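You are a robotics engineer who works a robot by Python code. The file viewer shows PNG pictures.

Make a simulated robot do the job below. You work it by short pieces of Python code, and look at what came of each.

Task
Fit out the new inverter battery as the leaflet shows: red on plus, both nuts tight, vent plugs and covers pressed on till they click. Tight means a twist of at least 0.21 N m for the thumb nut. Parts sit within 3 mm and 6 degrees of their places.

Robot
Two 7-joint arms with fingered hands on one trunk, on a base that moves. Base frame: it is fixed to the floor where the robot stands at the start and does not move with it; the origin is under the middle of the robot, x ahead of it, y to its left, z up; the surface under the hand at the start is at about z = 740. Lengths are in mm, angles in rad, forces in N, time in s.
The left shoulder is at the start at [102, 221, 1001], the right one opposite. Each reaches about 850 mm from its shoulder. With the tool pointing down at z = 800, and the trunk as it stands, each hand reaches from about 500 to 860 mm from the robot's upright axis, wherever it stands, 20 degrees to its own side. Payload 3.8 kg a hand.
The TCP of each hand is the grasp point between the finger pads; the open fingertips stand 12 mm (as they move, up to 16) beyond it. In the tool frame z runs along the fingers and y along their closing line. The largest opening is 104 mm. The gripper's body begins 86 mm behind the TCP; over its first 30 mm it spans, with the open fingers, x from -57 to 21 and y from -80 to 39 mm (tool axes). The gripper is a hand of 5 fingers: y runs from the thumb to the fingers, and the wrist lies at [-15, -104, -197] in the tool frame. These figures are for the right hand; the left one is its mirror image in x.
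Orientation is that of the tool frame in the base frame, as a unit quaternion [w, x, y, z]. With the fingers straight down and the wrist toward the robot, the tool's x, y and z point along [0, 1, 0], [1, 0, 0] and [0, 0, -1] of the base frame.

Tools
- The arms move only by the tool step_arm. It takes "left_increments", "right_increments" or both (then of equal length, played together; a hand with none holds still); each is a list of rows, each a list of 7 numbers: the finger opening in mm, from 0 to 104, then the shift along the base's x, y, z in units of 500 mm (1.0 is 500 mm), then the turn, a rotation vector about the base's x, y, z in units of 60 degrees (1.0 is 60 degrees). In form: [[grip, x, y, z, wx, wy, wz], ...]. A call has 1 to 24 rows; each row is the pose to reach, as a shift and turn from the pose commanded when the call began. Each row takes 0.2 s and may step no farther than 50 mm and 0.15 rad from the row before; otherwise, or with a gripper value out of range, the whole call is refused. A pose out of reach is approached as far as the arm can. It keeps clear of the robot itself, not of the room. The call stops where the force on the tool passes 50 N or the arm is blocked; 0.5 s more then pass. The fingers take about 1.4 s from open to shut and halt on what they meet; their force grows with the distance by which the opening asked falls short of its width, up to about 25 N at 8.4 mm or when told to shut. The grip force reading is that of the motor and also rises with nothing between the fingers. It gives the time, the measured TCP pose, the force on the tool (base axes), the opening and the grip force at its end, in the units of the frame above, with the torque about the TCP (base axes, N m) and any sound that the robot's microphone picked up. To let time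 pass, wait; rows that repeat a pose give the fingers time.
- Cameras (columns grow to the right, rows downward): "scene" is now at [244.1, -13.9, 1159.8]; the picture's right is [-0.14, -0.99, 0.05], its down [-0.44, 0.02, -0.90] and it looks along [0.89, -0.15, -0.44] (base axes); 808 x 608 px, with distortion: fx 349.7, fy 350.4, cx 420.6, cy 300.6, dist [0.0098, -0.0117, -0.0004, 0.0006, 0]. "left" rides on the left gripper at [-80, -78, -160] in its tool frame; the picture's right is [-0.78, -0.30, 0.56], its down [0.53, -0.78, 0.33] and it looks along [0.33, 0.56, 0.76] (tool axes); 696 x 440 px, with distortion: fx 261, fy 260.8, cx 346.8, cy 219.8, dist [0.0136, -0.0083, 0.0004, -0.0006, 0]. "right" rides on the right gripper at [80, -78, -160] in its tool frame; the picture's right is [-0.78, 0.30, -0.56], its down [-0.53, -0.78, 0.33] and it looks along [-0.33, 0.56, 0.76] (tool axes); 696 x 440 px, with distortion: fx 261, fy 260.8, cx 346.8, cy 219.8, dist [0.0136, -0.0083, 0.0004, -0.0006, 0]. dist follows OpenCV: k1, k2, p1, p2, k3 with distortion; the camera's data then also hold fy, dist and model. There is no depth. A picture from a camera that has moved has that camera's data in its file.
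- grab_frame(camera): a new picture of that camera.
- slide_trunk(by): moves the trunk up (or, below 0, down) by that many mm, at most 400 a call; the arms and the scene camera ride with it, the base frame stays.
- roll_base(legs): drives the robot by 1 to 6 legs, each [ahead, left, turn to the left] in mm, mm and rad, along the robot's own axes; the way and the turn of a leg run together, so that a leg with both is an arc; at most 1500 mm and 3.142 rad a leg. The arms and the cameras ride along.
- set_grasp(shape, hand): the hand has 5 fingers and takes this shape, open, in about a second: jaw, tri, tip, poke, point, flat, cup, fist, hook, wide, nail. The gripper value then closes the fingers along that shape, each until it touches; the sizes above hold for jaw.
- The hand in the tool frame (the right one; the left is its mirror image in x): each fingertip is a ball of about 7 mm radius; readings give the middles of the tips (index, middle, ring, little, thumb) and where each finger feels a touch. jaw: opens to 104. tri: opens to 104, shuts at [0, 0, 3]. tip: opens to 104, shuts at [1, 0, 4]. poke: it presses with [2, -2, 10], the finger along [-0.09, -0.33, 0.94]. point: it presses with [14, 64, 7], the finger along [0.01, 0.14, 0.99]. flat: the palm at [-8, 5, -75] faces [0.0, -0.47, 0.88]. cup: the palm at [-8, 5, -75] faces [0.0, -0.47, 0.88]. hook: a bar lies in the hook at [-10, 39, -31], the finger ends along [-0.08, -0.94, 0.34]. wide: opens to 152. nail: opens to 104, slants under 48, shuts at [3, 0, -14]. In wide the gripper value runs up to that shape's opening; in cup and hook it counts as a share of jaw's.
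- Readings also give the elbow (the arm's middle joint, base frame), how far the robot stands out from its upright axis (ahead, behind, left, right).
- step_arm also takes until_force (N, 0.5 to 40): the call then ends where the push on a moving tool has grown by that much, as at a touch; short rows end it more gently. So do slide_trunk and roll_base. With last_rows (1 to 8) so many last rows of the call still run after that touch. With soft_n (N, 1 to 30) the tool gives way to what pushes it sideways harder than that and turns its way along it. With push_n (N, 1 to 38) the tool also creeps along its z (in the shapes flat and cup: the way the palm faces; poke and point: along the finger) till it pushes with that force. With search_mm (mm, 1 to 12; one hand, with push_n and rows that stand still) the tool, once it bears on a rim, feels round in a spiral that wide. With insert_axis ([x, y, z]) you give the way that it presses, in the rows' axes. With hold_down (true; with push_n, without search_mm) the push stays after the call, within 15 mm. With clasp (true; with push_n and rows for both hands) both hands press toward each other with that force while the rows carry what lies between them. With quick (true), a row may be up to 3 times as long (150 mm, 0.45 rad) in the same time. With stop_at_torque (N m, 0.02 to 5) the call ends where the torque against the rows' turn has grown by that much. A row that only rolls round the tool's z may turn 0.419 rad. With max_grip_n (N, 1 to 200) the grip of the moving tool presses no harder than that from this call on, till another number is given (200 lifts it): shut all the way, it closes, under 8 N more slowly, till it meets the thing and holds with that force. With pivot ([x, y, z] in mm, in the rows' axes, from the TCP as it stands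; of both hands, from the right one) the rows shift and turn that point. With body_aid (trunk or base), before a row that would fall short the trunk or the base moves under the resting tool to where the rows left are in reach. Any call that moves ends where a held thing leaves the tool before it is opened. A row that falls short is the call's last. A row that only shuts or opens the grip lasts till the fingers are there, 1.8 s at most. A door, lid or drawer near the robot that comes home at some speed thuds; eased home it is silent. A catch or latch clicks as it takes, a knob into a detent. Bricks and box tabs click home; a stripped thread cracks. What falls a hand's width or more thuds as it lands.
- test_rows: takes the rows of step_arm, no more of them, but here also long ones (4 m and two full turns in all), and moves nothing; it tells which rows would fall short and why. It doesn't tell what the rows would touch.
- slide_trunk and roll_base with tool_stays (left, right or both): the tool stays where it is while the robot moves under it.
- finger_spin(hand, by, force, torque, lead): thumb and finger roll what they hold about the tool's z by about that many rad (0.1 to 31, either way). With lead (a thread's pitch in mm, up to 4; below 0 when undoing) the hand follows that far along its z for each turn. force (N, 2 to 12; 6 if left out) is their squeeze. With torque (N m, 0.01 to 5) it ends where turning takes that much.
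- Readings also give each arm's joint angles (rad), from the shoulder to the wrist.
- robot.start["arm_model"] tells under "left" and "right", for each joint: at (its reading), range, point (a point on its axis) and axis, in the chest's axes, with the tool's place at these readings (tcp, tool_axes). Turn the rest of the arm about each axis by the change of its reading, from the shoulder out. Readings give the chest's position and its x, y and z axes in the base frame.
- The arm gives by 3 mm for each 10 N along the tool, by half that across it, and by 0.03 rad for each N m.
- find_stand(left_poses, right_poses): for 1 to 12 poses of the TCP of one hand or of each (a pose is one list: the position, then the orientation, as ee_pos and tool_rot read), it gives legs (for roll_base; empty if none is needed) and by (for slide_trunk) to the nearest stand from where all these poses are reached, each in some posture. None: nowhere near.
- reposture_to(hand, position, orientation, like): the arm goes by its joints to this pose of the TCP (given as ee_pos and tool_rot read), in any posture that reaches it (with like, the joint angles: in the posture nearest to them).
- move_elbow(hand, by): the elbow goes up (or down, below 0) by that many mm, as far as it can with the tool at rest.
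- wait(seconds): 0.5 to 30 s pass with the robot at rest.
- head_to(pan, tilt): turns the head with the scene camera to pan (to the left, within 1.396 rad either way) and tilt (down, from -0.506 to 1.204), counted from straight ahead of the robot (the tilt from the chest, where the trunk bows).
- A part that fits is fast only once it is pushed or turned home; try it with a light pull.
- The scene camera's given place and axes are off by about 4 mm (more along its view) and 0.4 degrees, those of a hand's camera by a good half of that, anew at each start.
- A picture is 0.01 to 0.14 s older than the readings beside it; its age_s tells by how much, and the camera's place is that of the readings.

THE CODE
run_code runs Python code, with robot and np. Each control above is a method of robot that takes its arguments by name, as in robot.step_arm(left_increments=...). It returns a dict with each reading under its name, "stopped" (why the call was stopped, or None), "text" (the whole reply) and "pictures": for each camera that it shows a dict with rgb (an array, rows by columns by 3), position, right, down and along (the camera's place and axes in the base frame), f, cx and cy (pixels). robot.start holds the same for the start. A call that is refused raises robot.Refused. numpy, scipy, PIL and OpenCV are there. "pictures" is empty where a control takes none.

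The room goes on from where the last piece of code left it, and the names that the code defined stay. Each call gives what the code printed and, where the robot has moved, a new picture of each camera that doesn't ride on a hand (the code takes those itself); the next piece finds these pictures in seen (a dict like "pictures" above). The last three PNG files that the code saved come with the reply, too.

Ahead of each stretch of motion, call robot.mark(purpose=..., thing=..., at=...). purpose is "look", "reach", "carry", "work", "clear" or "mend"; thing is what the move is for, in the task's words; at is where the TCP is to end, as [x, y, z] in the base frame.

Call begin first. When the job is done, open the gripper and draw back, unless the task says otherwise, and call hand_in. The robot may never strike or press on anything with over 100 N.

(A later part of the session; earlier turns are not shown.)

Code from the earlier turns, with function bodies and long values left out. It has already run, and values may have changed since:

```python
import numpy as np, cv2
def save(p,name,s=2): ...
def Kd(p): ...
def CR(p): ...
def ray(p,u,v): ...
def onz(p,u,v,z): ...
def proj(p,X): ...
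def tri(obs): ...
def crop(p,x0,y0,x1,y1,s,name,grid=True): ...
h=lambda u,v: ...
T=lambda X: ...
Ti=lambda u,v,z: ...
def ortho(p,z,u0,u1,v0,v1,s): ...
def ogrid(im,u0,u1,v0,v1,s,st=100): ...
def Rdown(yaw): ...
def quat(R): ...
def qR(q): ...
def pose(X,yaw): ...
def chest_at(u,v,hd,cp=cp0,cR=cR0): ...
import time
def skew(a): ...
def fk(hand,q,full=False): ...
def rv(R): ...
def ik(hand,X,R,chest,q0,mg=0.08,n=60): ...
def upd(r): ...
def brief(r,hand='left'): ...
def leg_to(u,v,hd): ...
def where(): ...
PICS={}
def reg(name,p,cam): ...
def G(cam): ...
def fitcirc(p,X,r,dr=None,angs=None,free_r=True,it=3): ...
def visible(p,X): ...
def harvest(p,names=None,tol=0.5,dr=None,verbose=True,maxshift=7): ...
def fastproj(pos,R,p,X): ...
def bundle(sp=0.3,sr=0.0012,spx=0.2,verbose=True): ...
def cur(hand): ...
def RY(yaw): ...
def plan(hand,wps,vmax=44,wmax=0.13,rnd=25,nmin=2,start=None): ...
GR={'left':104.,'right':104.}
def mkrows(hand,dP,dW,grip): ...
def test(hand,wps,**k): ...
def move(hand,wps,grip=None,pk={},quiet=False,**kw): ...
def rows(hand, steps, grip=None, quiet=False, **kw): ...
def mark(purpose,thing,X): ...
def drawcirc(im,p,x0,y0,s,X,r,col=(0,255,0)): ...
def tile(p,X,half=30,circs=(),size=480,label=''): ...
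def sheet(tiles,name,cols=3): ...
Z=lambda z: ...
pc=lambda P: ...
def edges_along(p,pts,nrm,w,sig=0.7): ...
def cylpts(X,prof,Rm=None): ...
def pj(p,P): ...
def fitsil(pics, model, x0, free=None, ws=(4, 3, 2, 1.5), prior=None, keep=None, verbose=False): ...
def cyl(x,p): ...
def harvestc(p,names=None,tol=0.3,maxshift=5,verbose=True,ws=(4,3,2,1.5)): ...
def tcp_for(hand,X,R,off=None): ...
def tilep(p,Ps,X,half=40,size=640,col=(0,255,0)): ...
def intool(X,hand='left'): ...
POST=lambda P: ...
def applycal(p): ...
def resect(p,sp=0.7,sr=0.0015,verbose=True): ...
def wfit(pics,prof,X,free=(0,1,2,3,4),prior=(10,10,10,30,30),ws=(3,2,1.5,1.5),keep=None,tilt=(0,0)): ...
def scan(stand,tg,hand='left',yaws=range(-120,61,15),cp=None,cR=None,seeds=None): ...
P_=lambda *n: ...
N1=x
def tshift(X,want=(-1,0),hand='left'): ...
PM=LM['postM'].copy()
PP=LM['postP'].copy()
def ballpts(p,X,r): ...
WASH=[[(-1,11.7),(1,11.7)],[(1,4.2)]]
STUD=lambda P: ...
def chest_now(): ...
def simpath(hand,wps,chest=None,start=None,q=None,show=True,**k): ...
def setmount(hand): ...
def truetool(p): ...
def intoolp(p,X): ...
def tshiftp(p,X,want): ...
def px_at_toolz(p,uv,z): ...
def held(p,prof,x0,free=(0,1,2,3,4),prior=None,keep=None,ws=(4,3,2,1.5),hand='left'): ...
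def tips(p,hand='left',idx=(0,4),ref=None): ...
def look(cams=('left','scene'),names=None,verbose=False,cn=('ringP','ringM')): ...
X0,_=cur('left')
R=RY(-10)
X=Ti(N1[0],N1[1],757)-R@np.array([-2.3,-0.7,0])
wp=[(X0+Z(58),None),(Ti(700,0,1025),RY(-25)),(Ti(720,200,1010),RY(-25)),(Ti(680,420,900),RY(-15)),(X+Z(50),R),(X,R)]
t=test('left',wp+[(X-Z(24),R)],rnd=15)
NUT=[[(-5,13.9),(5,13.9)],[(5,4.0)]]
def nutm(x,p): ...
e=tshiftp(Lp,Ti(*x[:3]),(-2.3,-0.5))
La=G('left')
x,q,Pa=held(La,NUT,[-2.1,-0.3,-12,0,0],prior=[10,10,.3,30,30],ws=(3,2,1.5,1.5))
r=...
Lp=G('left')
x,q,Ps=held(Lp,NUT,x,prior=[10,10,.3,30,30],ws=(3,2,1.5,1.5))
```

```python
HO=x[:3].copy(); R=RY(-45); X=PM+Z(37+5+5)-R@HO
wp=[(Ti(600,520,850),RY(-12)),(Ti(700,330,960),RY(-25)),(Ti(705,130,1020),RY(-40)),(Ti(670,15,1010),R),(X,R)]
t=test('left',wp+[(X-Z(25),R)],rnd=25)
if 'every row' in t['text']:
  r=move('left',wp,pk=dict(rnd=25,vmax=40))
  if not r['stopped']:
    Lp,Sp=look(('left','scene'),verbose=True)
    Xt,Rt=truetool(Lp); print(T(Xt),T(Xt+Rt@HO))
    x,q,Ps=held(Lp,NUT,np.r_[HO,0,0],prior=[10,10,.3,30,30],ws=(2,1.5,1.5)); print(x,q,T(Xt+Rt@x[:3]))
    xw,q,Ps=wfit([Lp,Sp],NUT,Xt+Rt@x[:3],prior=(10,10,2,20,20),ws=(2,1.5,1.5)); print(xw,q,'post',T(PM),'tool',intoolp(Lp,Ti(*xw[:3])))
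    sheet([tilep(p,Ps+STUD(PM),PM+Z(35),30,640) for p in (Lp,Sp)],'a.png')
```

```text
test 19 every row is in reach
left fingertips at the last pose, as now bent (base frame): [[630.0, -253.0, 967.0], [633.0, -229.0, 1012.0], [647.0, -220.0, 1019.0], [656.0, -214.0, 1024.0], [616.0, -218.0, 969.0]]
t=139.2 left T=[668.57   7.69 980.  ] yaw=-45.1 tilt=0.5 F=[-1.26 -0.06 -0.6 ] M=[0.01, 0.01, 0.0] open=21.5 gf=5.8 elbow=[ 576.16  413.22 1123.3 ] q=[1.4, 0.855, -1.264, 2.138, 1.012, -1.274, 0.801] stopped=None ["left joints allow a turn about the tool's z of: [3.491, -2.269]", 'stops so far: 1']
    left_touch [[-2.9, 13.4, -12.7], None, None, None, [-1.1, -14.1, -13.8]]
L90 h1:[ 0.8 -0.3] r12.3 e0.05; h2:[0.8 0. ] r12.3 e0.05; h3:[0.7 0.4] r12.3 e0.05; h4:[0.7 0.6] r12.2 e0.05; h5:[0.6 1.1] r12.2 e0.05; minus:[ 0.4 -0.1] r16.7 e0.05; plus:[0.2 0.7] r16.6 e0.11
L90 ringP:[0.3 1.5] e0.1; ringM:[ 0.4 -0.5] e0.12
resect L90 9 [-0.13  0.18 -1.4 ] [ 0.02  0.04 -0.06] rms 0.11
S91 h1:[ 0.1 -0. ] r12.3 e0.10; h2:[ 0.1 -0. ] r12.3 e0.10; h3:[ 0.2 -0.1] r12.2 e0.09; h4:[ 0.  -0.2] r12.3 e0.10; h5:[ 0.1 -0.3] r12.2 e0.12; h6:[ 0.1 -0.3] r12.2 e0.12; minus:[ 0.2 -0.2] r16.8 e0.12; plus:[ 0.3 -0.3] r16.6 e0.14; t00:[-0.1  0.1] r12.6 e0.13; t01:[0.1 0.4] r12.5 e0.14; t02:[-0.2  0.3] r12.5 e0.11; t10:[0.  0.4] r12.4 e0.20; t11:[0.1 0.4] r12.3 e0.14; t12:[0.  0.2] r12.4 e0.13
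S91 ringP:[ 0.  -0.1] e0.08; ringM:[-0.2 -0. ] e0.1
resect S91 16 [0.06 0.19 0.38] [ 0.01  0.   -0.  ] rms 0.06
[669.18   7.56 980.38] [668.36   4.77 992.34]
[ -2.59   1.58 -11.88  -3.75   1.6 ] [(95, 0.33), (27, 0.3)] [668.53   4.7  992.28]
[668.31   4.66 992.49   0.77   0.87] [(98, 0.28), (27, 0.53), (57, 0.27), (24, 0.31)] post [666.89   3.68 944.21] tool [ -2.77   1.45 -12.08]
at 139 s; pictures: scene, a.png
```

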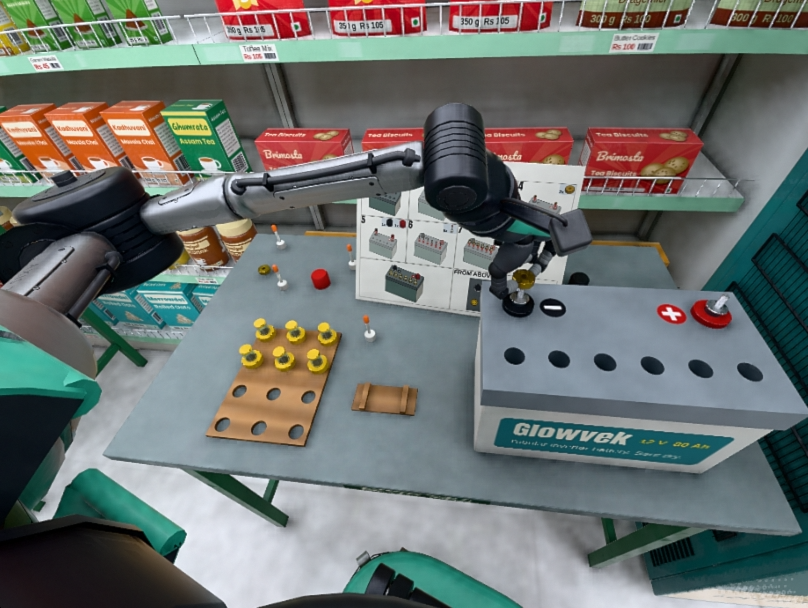

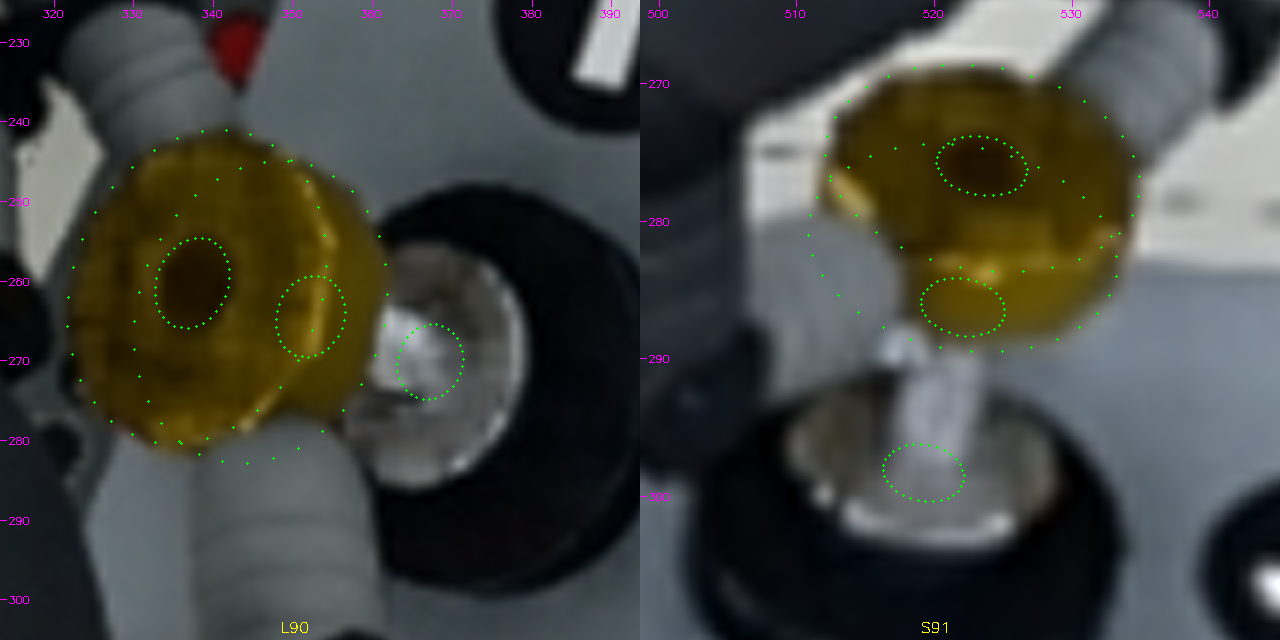

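```python
def meas(prof,HO,tilt=(0,0),ws=(2,1.5,1.5),zs=.3,cn=('ringP','ringM')):
    Lp,Sp=look(('left','scene'),cn=cn); Xt,Rt=truetool(Lp)
    x,q,Ps=held(Lp,prof,np.r_[HO,tilt],prior=[10,10,zs,30,30],ws=ws); a=Xt+Rt@x[:3]; print('hand',x,q,T(a))
    xw,q,Ps=wfit([Lp,Sp],prof,a,prior=(10,10,2,20,20),ws=ws); print('both',xw,q,'tool',intoolp(Lp,Ti(*xw[:3])))
    return Lp,Sp,x,xw,Ps,T(a)
r=rows('left',[(-1.7,-1.0,-2.5),(-1.7,-1.0,-4)])
Lp,Sp,x,xw,Ps,a=meas(NUT,HO)
sheet([tilep(p,Ps+STUD(PM),PM+Z(35),30,640) for p in (Lp,Sp)],'a.png')
```

```text
t=140.3 left T=[666.52   6.04 976.2 ] yaw=-45.0 tilt=0.3 F=[-0.6  -0.66  0.8 ] M=[-0.02, -0.02, -0.02] open=21.5 gf=6.2 elbow=[ 575.91  415.8  1118.5 ] q=[1.396, 0.85, -1.269, 2.14, 1.005, -1.281, 0.806] stopped=None ["left joints allow a turn about the tool's z of: [3.491, -2.269]", 'stops so far: 1']
    left_touch [[-3.3, 12.8, -14.5], None, None, None, [-1.4, -14.4, -14.7]]
hand [ -1.77   2.4  -10.5   -1.15   2.26] [(99, 0.19), (25, 0.24)] [667.64   4.06 987.41]
both [666.8    3.98 988.53   1.22  -0.67] [(99, 0.24), (26, 0.32), (59, 0.25), (24, 0.44)] tool [ -2.42   1.85 -11.61]
at 140 s; pictures: scene, a.png
```

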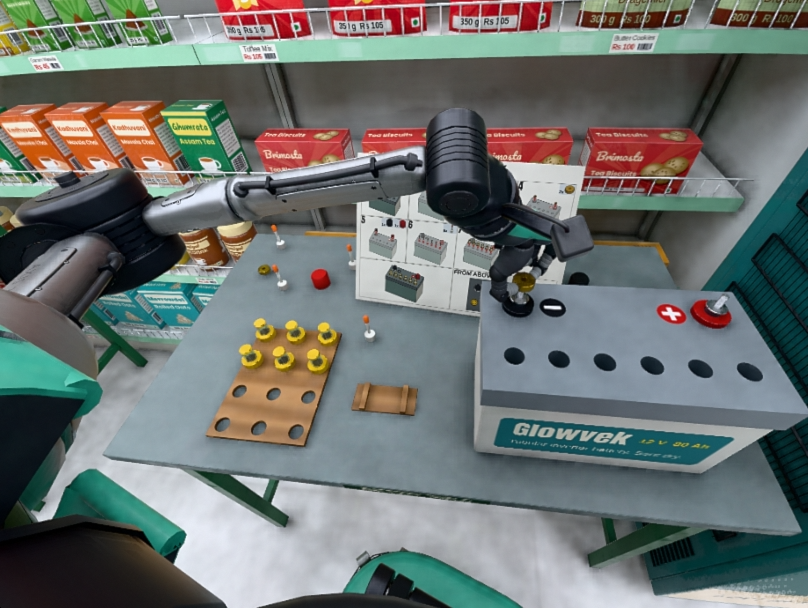

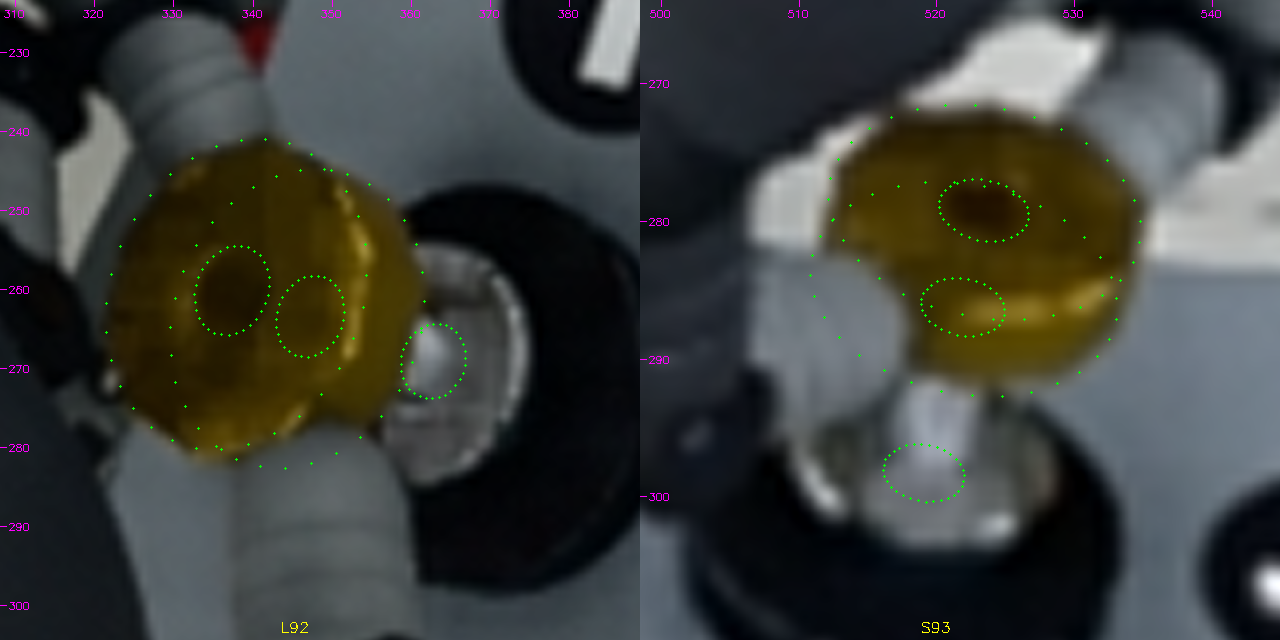

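```python
r=rows('left',[(-0.2,-0.3,-1.2*i) for i in range(1,21)],until_force=3)
Lp,Sp,x,xw,Ps,a=meas(NUT,HO)
sheet([tilep(p,Ps+STUD(PM),PM+Z(35),30,640) for p in (Lp,Sp)],'a.png')
```

```text
t=141.4 left T=[666.19   5.8  976.1 ] yaw=-45.0 tilt=0.4 F=[1.48 0.89 2.1 ] M=[-0.02, -0.02, -0.04] open=21.5 gf=6.5 elbow=[ 576.38  414.59 1116.4 ] q=[1.396, 0.848, -1.267, 2.14, 1.004, -1.283, 0.806] stopped=stopped in row 3 (left hand): the force on the tool changed by as much as was asked; the commanded pose now lies on the row's line, as far along as the tool got ["left joints allow a turn about the tool's z of: [3.491, -2.269]", 'stops so far: 1', "stopped in row 3 (left hand): the force on the tool changed by as much as was asked; the commanded pose now lies on the row's line, as far along as the tool got"]
    left_touch [[-4.6, 13.3, -14.2], None, None, None, [-3.0, -13.5, -14.8]]
hand [ -2.86   1.58 -11.91  -1.56   4.37] [(100, 0.19), (24, 0.33)] [666.22   3.56 988.57]
both [665.96   3.54 988.85   1.98  -3.72] [(98, 0.22), (25, 0.24), (59, 0.34), (24, 0.25)] tool [ -3.06   1.42 -12.19]
at 141 s; pictures: scene, a.png
```

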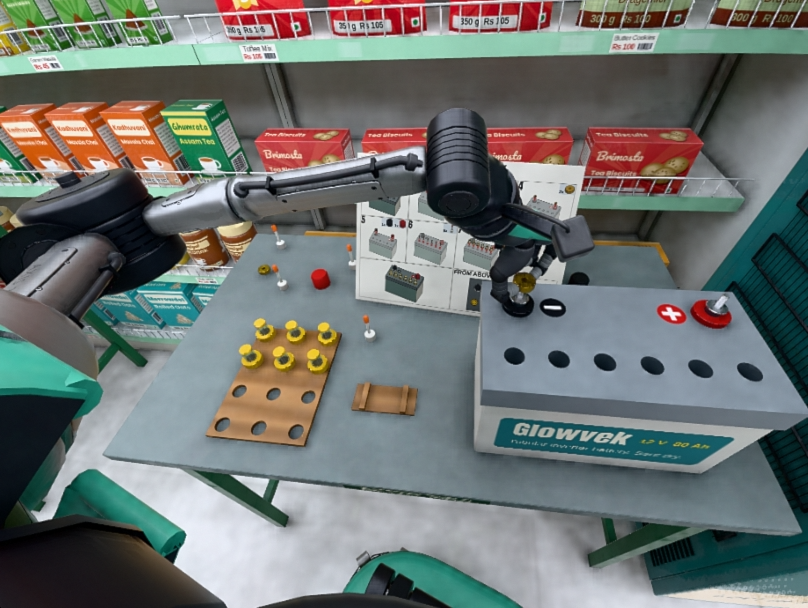

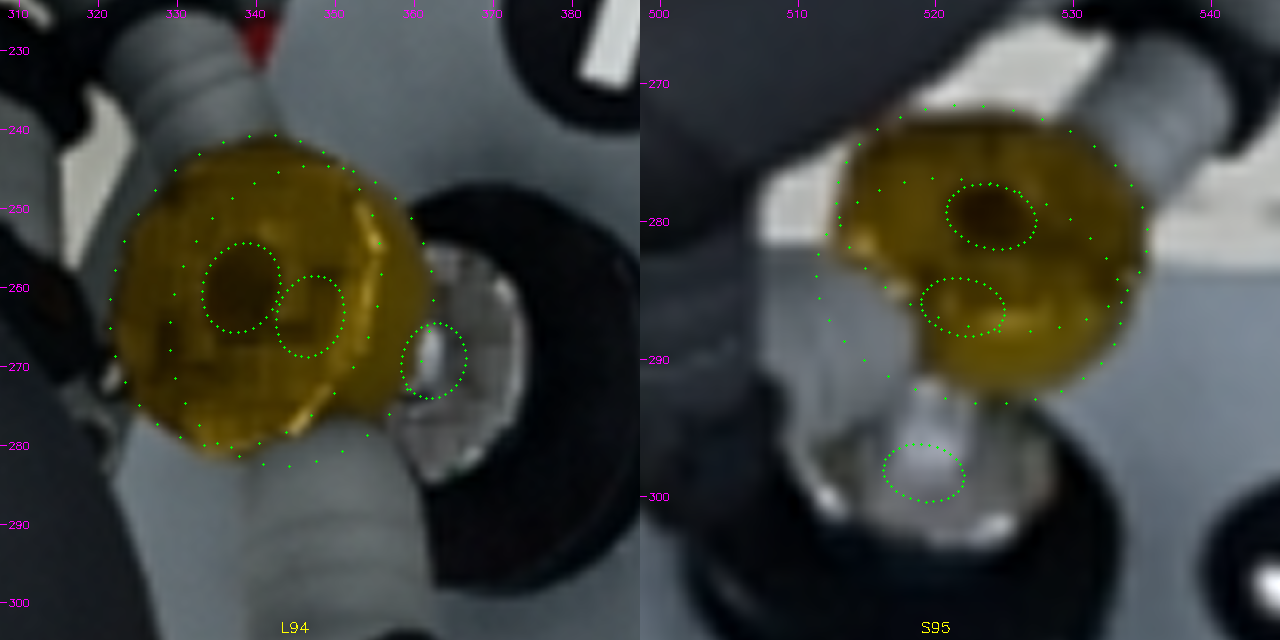

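```python
mark("work","thumb nut",cur('left')[0])
def twist(hand,ang,n,piv,shift=(0,0,0),drop=0,still=0,**kw):
    X0,R=cur(hand); pv=R@np.array(piv,float); rws=[]
    for i in list(range(1,n+1))+[n]*still:
        s=Ti(*shift)+Z(-drop*i/n); rws.append([float(GR[hand])]+list(map(float,s/500))+[0,0,float(-ang*i/n/np.radians(60))])
    r=upd(robot.step_arm(**{hand+'_increments':rws},pivot=list(map(float,pv)),**kw)); brief(r,hand); return r
r=rows('left',[(0.7,0.3,0)]*3,push_n=3.5)
r=twist('left',0.98,7,(-2.8,0.8,0),still=1,push_n=3.5)
Lp,Sp,x,xw,Ps,a=meas(NUT,HO)
sheet([tilep(p,Ps+STUD(PM),PM+Z(35),30,640) for p in (Lp,Sp)],'a.png')
```

```text
t=142.2 left T=[666.32   5.75 975.7 ] yaw=-45.0 tilt=0.4 F=[0.64 0.57 1.8 ] M=[-0.03, -0.02, -0.02] open=21.5 gf=6.7 elbow=[ 576.38  414.59 1116.4 ] q=[1.395, 0.85, -1.269, 2.14, 1.002, -1.281, 0.806] stopped=None ["left joints allow a turn about the tool's z of: [3.491, -2.269]", 'stops so far: 1']
    left_touch [[-3.8, 12.3, -14.5], None, None, None, [-1.9, -13.9, -14.8]]
t=144.1 left T=[669.89   4.56 971.8 ] yaw=-101.6 tilt=0.2 F=[ 0.29 -0.75 -0.2 ] M=[0.02, 0.02, 0.01] open=21.5 gf=5.7 elbow=[ 578.52  400.51 1110.9 ] q=[1.344, 0.791, -1.169, 1.801, 1.696, -1.211, -0.541] stopped=None ["left joints allow a turn about the tool's z of: [2.618, -3.316]", 'stops so far: 1']
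    left_touch [[-2.8, 13.1, -13.8], None, None, None, [-2.0, -14.9, -15.2]]
hand [ -3.05   1.65 -11.89  -3.47   7.07] [(96, 0.23), (27, 0.29)] [666.2    2.77 984.65]
both [665.53   4.01 986.28  -2.91  -6.3 ] [(98, 0.33), (26, 0.24), (57, 0.26), (24, 0.17)] tool [ -3.95   0.57 -13.52]
at 144 s; pictures: scene, a.png
```

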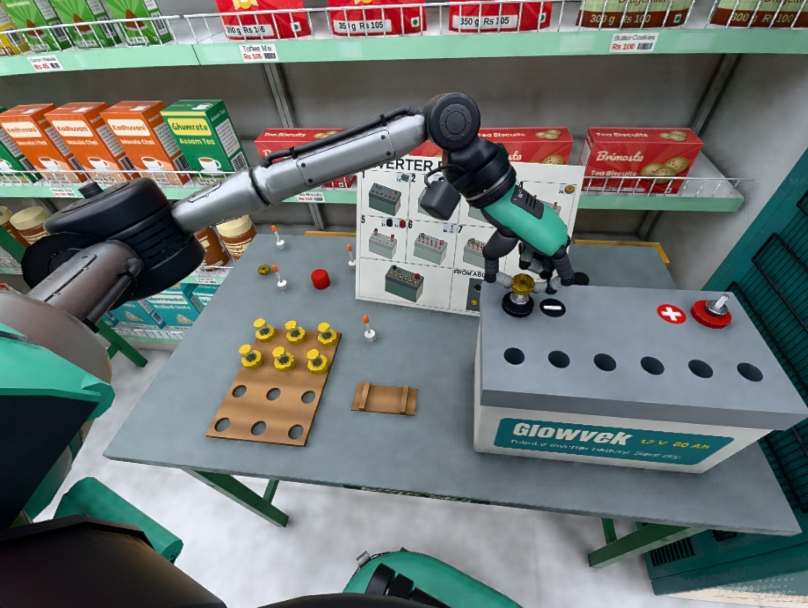

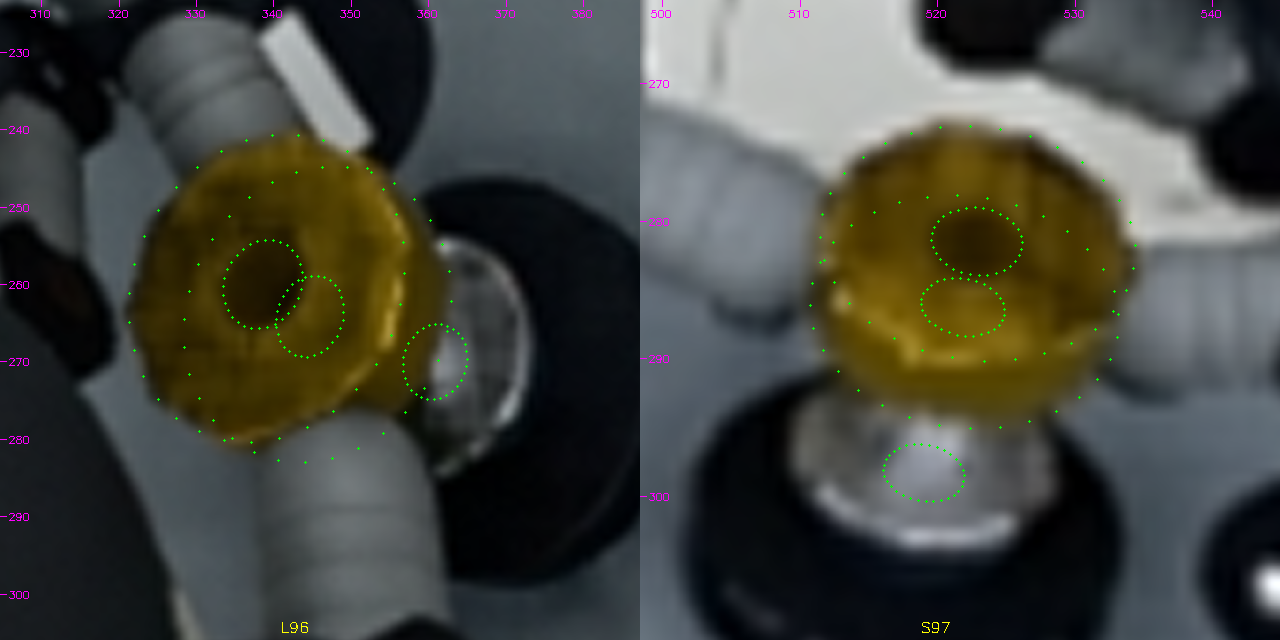

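```python
r=rows('left',[(0.2,0,-1.5*i) for i in range(1,15)],until_force=3)
Lp,Sp,x,xw,Ps,a=meas(NUT,HO)
sheet([tilep(p,Ps+STUD(PM),PM+Z(30),30,640) for p in (Lp,Sp)],'a.png')
```

```text
t=146.5 left T=[669.59   2.29 960.7 ] yaw=-101.2 tilt=0.3 F=[ 1.86 -1.75  0.2 ] M=[0.01, 0.06, 0.02] open=21.7 gf=5.9 elbow=[ 574.39  401.48 1107.4 ] q=[1.325, 0.792, -1.178, 1.803, 1.681, -1.196, -0.545] stopped=stopped in row 9 (left hand): the force on the tool changed by as much as was asked; the commanded pose now lies on the row's line, as far along as the tool got ["left joints allow a turn about the tool's z of: [2.618, -3.316]", 'stops so far: 1', "stopped in row 9 (left hand): the force on the tool changed by as much as was asked; the commanded pose now lies on the row's line, as far along as the tool got"]
    left_touch [[-3.5, 13.8, -13.8], None, None, None, [-1.6, -14.4, -14.8]]
hand [ -1.67   2.14 -11.95  -1.54  -0.38] [(98, 0.23), (27, 0.38)] [667.38   1.72 973.16]
both [666.27   3.55 975.94   1.34   1.4 ] [(97, 0.28), (27, 0.54), (57, 0.17), (19, 0.26)] tool [ -3.13   0.56 -14.72]
at 146 s; pictures: scene, a.png
```

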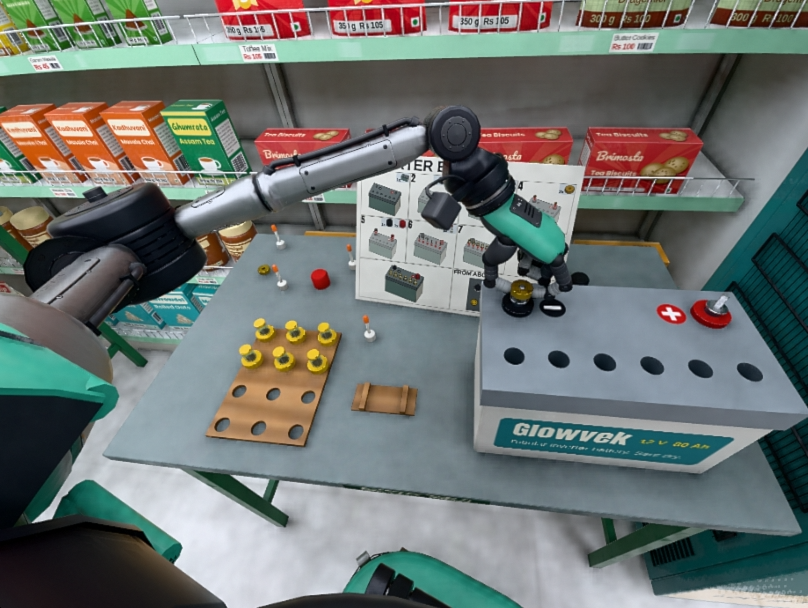

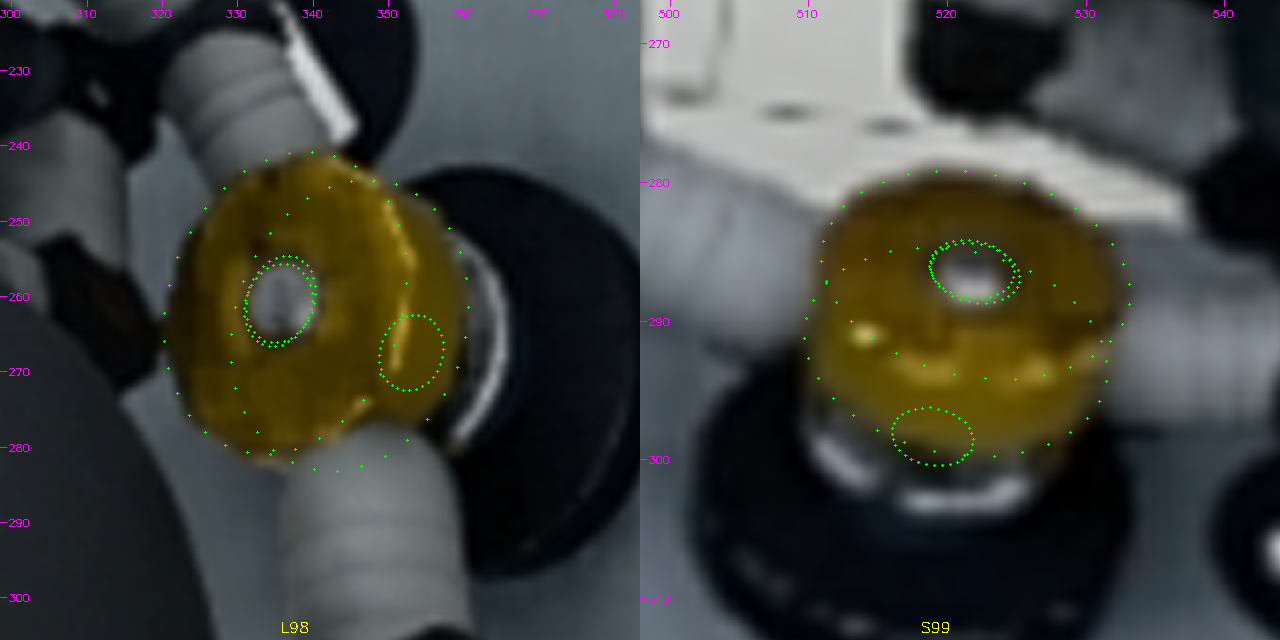

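```python
r=rows('left',[(0.4,-0.4,0)]*6,push_n=3)
Lp,Sp,x,xw,Ps,a=meas(NUT,[-3,0.6,-14])
sheet([tilep(p,Ps+STUD(PM),PM+Z(30),30,640) for p in (Lp,Sp)],'a.png')
```

```text
t=147.8 left T=[669.86   1.86 960.2 ] yaw=-101.2 tilt=0.2 F=[ 0.18 -0.47  1.5 ] M=[0.02, 0.04, 0.02] open=21.6 gf=5.3 elbow=[ 574.94  401.16 1104.3 ] q=[1.325, 0.791, -1.178, 1.799, 1.679, -1.194, -0.546] stopped=None ["left joints allow a turn about the tool's z of: [2.618, -3.316]", 'stops so far: 1']
    left_touch [[-3.4, 13.3, -13.9], None, None, None, [-0.9, -13.4, -14.5]]
hand [ -1.8    2.15 -11.97  -3.98  -0.75] [(100, 0.28), (27, 0.24)] [667.56   1.49 973.08]
both [666.5    3.28 975.67   0.08   1.27] [(99, 0.31), (27, 0.34), (58, 0.2), (23, 0.3)] tool [ -3.2    0.59 -14.57]
at 148 s; pictures: scene, a.png
```

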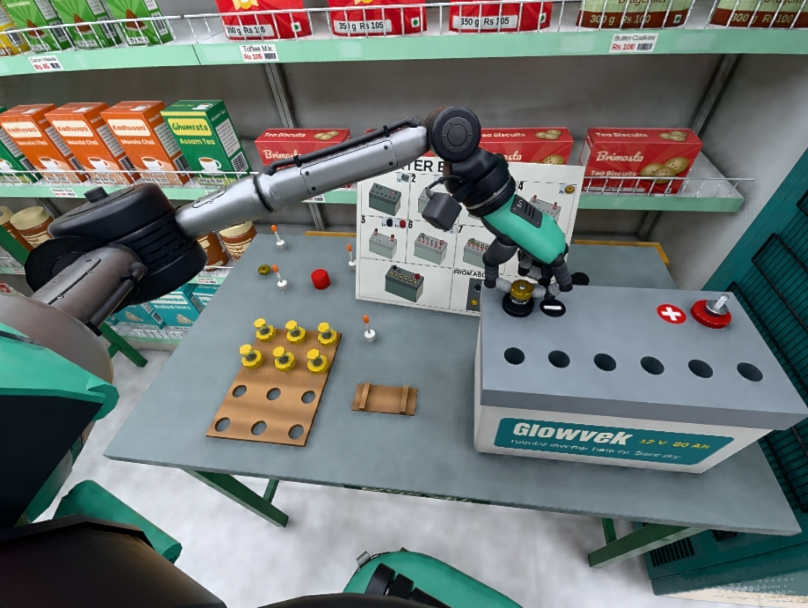

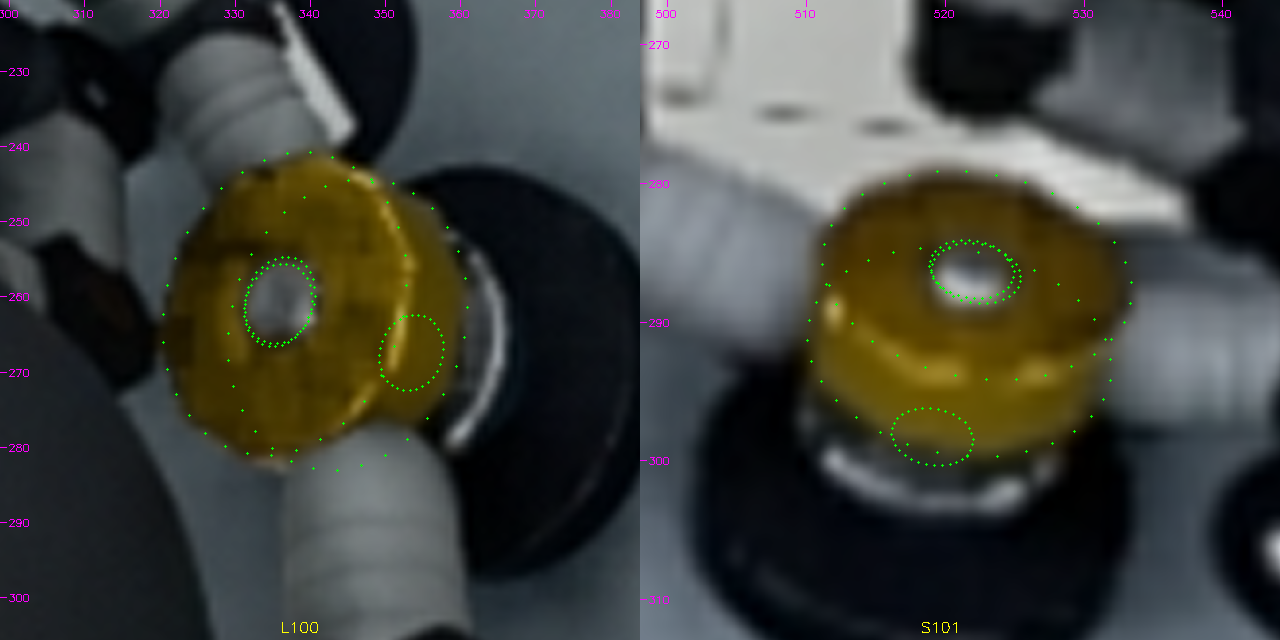

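```python
mark("work","thumb nut",cur('left')[0]-Z(9))
r=upd(robot.finger_spin(hand='left',by=12.6,force=6,torque=0.28,lead=1.25)); brief(r); print(r['left_fingertips'])
def nutz(P,z0):
    Lp,Sp=look(('left','scene'))
    xw,q,Ps=wfit([Lp,Sp],NUT[0],Ti(*T(P)[:2],z0),free=(0,1,2),prior=(.3,.3,10,1,1),ws=(3,2,1.5,1.5)); print('nut',xw,q,'tool',intoolp(Lp,Ti(*xw[:3])))
    sheet([tilep(p,Ps,P+Z(25),30,640) for p in (Lp,Sp)],'a.png'); return xw
xw=nutz(Ti(666.5,3.5,944.2),973.5)
```

```text
t=195.5 left T=[669.79   3.98 958.4 ] yaw=-101.3 tilt=0.2 F=[1.   0.18 0.1 ] M=[0.01, 0.02, -0.04] open=30.1 gf=0.0 elbow=[ 575.36  400.9  1104.  ] q=[1.319, 0.791, -1.18, 1.799, 1.676, -1.19, -0.55] stopped=None ['stops so far: 1', 'fingers rolled: 12.584', 'strokes: 24']
[[-2.6, 23.4, -13.7], [9.0, -2.4, -51.2], [24.6, -4.2, -59.0], [35.2, -6.3, -66.1], [-1.9, -22.5, -15.9]]
nut [666.28   3.93 972.07   0.     0.  ] [(99, 0.41), (55, 0.3)] tool [ -3.54   0.51 -13.92]
at 195 s; pictures: scene, a.png
```

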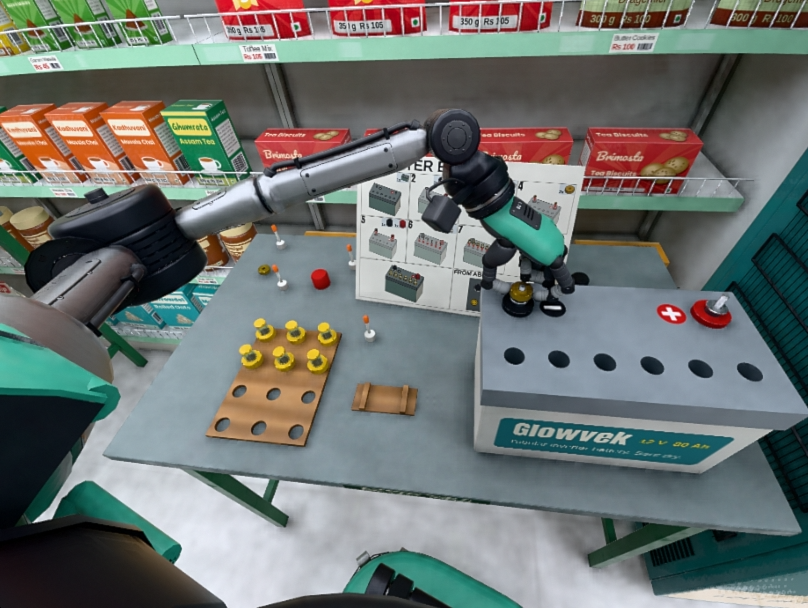

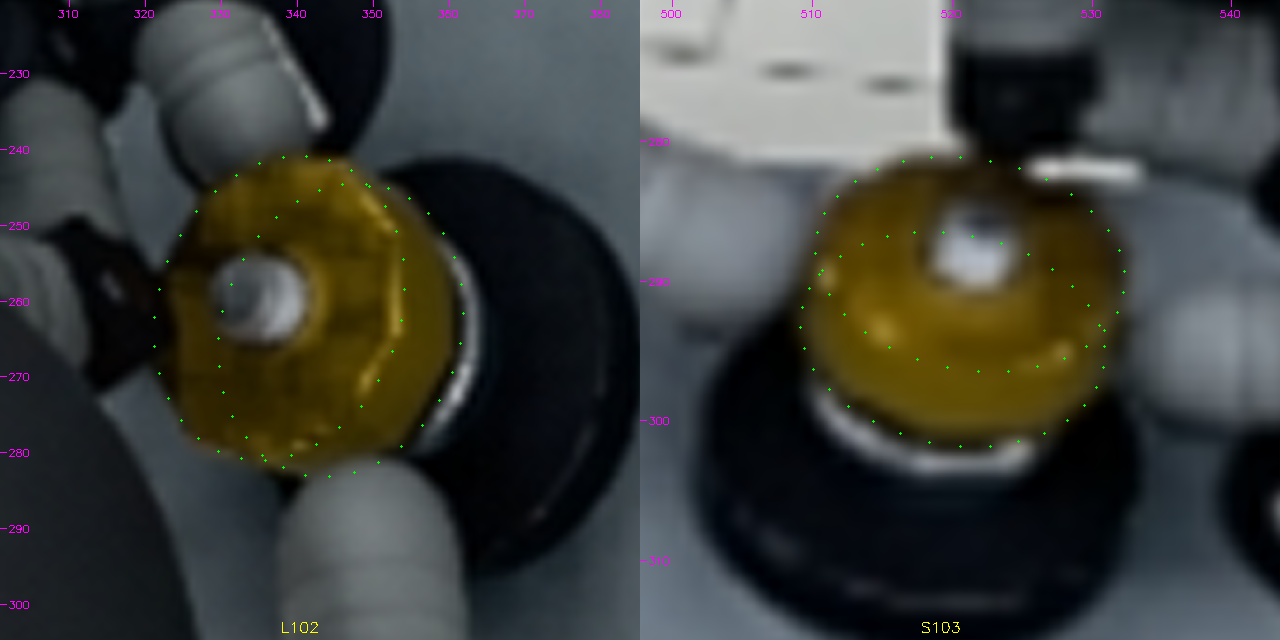

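```python
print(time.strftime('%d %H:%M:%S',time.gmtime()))
r=upd(robot.finger_spin(hand='left',by=15.5,force=6,torque=0.28,lead=1.7)); brief(r); print(r['left_fingertips'])
xw=nutz(Ti(666.5,3.5,944.2),968.5)
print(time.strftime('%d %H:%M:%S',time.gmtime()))
```

```text
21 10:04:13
t=288.2 left T=[650.31   0.82 938.3 ] yaw=102.8 tilt=2.3 F=[0.06 0.13 1.4 ] M=[-0.04, 0.04, 0.03] open=47.0 gf=0.1 elbow=[ 596.76  214.95 1192.  ] q=[1.765, 0.164, -1.787, 1.37, 1.758, -2.025, -2.965] stopped=None ['stops so far: 1', 'fingers rolled: 12.881', 'strokes: 23']
    left_touch [None, None, None, None, [1.8, -26.8, -6.7]]
[[-0.6, 30.4, -13.7], [8.7, -4.2, -48.1], [25.2, -6.8, -56.3], [35.4, -8.0, -61.4], [-1.2, -32.4, -14.3]]
nut [666.83   3.61 970.42   0.     0.  ] [(100, 0.27), (45, 0.41)] tool [-18.24  -0.25 -30.11]
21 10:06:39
at 288 s; pictures: scene, a.png
```

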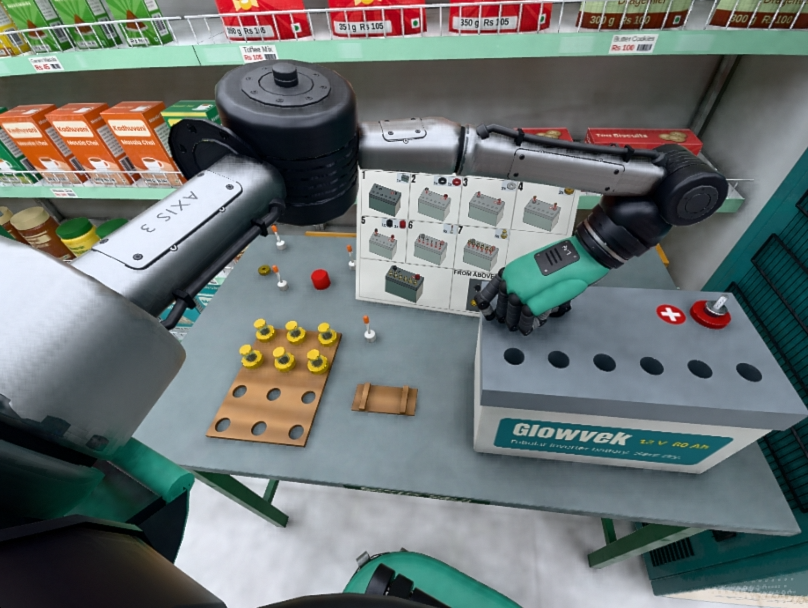

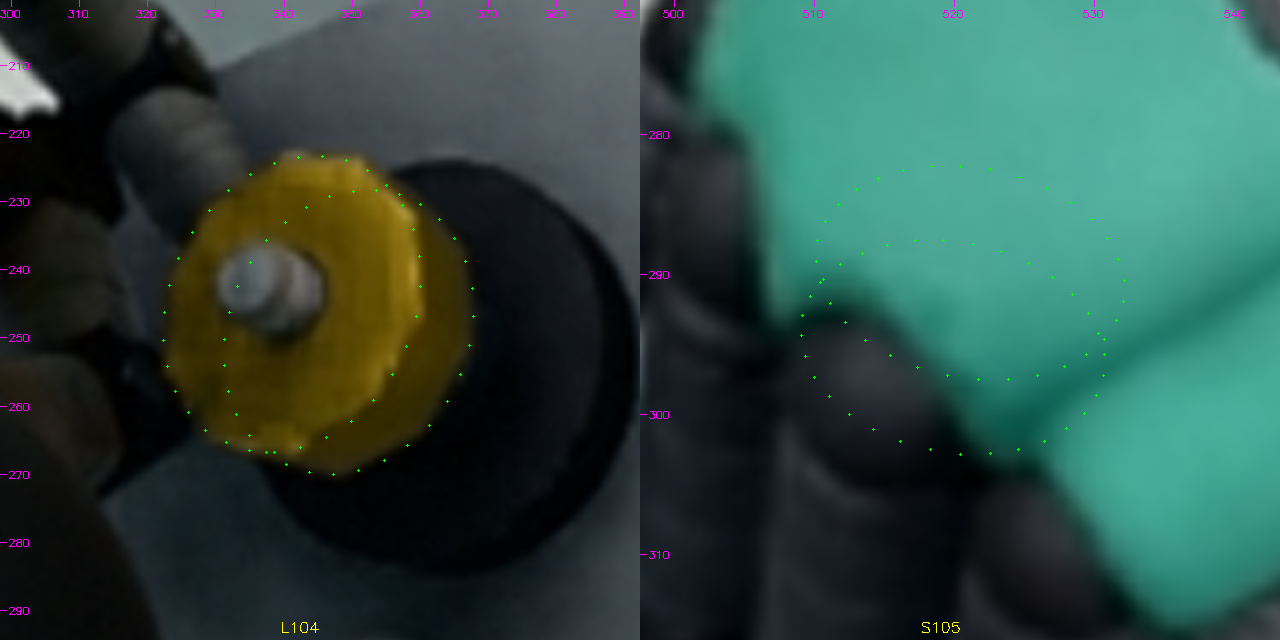

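```python
print(r['text']); Lp=PICS['L104']; save(Lp,'l.png'); Rp=G('right'); save(Rp,'r.png')
```

```text
time_s: 288.2
left_ee_pos: [606.6, -234.4, 938.3]
left_tool_rot: [0.019, 0.073, 0.997, -0.006]
left_contact_force: [0.1, 0.1, 1.4]
left_mean force: [-1.52, 0.09, 2.23]
left_wrist_torque: [-0.04, 0.04, 0.03]
left_opening: 47.0
left_grip_force: 0.1
left_shape: nail
left_fingertips: [[-0.6, 30.4, -13.7], [8.7, -4.2, -48.1], [25.2, -6.8, -56.3], [35.4, -8.0, -61.4], [-1.2, -32.4, -14.3]]
left_touch: [-, -, -, -, [1.8, -26.8, -6.7]]
left_joint angles: [1.765, 0.164, -1.787, 1.37, 1.758, -2.025, -2.965]
left_elbow: [634.1, -15.4, 1192.0]
right_ee_pos: [439.6, -480.6, 1365.0]
right_tool_rot: [-0.001, 0.903, 0.431, 0.0]
right_contact_force: [-0.6, -0.5, -0.5]
right_mean force: [-0.07, 0.1, 0.01]
right_wrist_torque: [0.01, 0.03, 0.04]
right_opening: 103.4
right_grip_force: 0.1
right_shape: jaw
right_fingertips: [[5.5, 58.5, 3.4], [-11.5, 59.5, 3.8], [-29.0, 59.0, -0.4], [-42.7, 56.4, -19.0], [0.5, -59.3, 1.8]]
right_joint angles: [2.229, 0.771, -1.091, 1.41, -1.714, 1.963, -2.548]
right_elbow: [149.1, -452.2, 1305.6]
trunk travel left (down, up): [-251.0, 206.0]
robot x, y, heading: [226.4, 7.0, -0.679]
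stands out: [552.0, 350.0, 346.0, 483.0]
chest position: [226.3, 7.4, 1178.3]
chest axes: [[0.7709, -0.627, -0.112], [0.631, 0.7758, 0.0002], [0.0868, -0.0709, 0.9937]]
head pan, tilt: [0.419, 0.723]
stops so far: 1
fingers rolled: 12.881
strokes: 23
at 288 s; pictures: l.png, r.png
```

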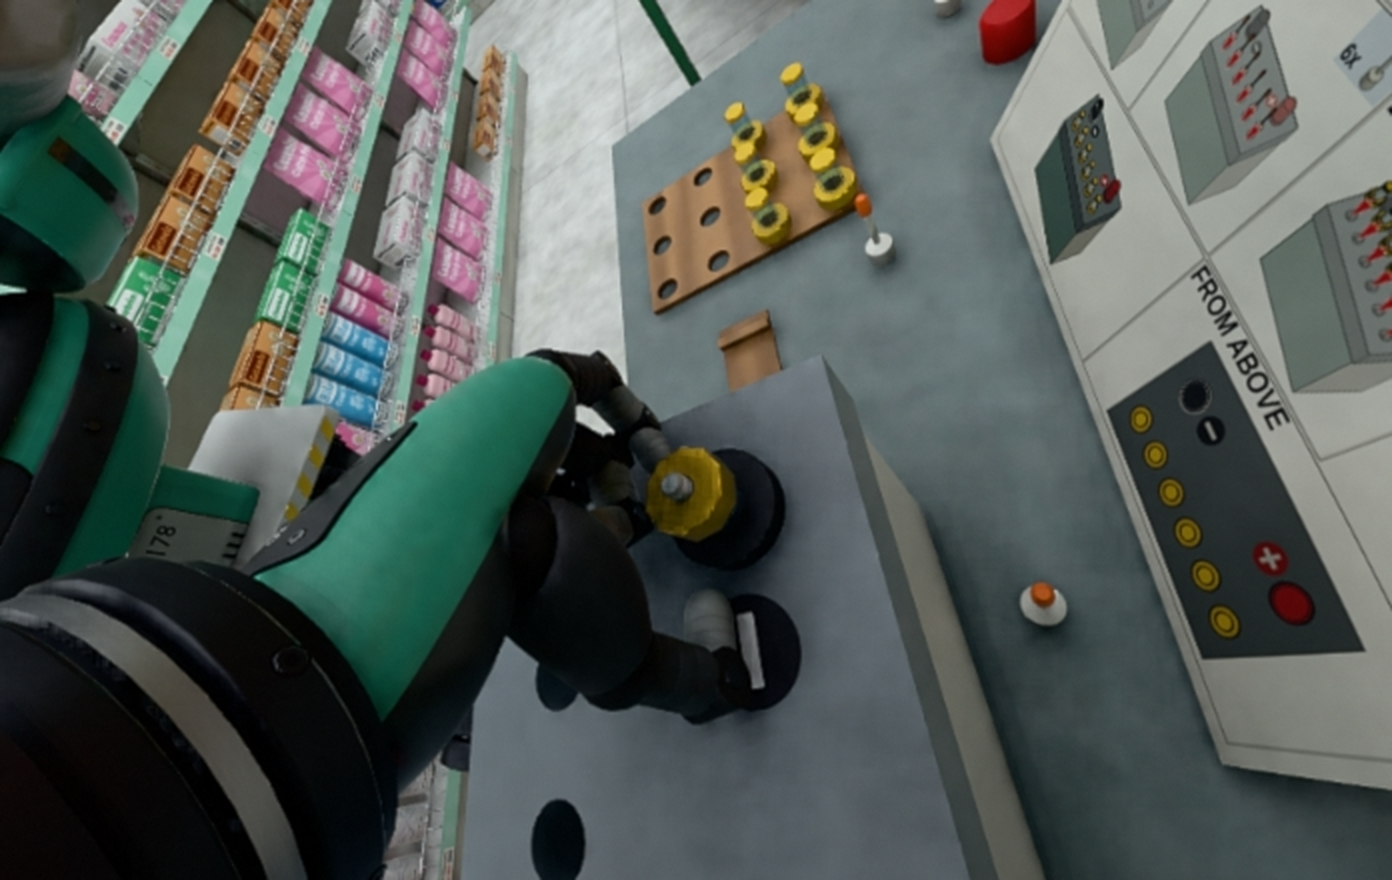

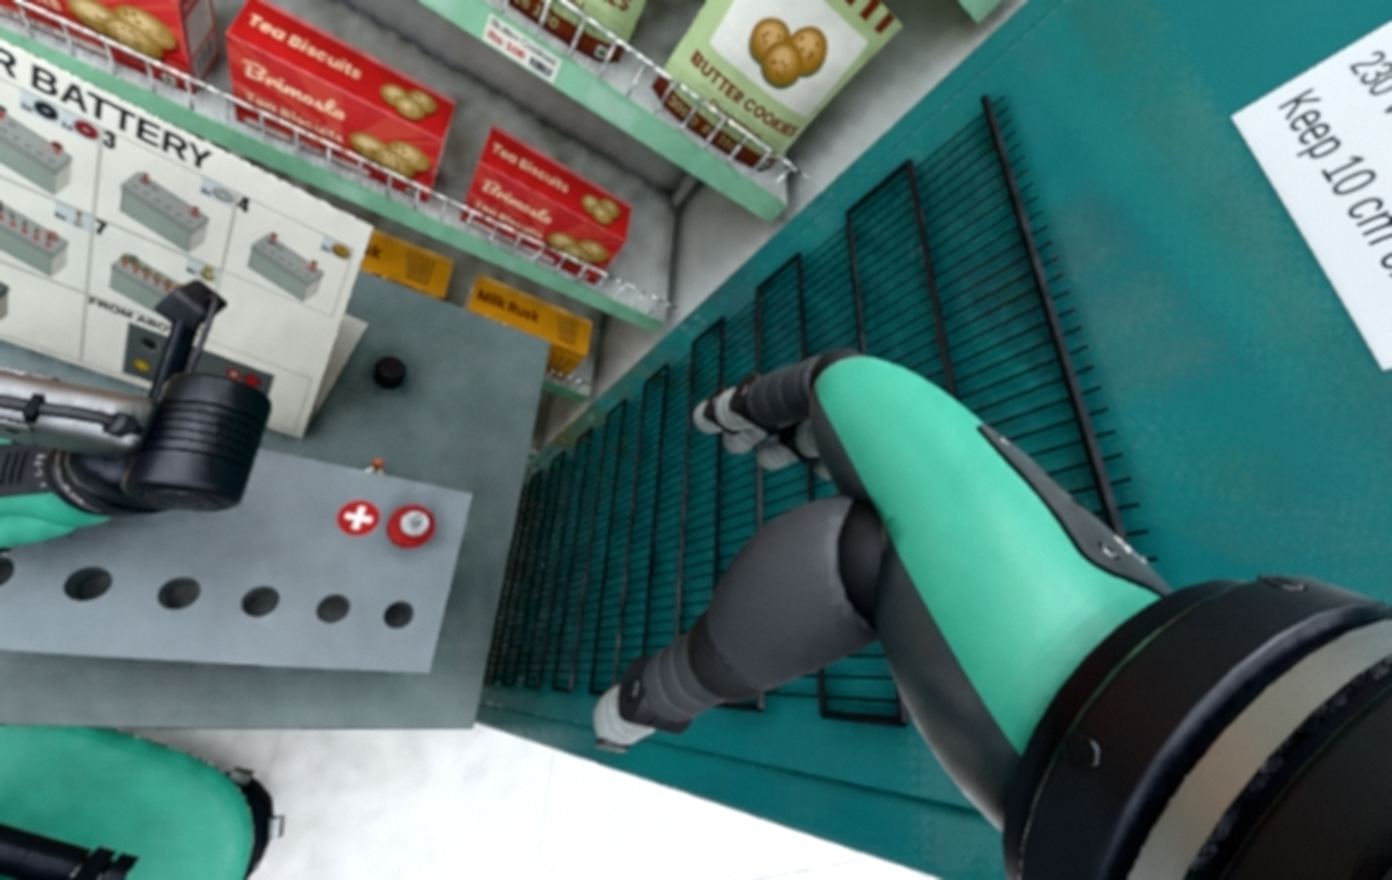

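```python
GR['left']=47.
X0,R=cur('left'); NM=Ti(666.5,3.5,0)
wp=[(X0+Z(14),RY(106)),(Ti(660,2,975),RY(120)),(Ti(666.5,3.5,990),RY(150))]
t=test('left',wp,rnd=4,vmax=15)
```

```text
test 9 every row is in reach
left fingertips at the last pose, as now bent (base frame): [[604.0, -214.0, 1004.0], [618.0, -247.0, 1038.0], [607.0, -259.0, 1046.0], [599.0, -267.0, 1052.0], [644.0, -262.0, 1004.0]]
at 288 s; pictures: scene
```

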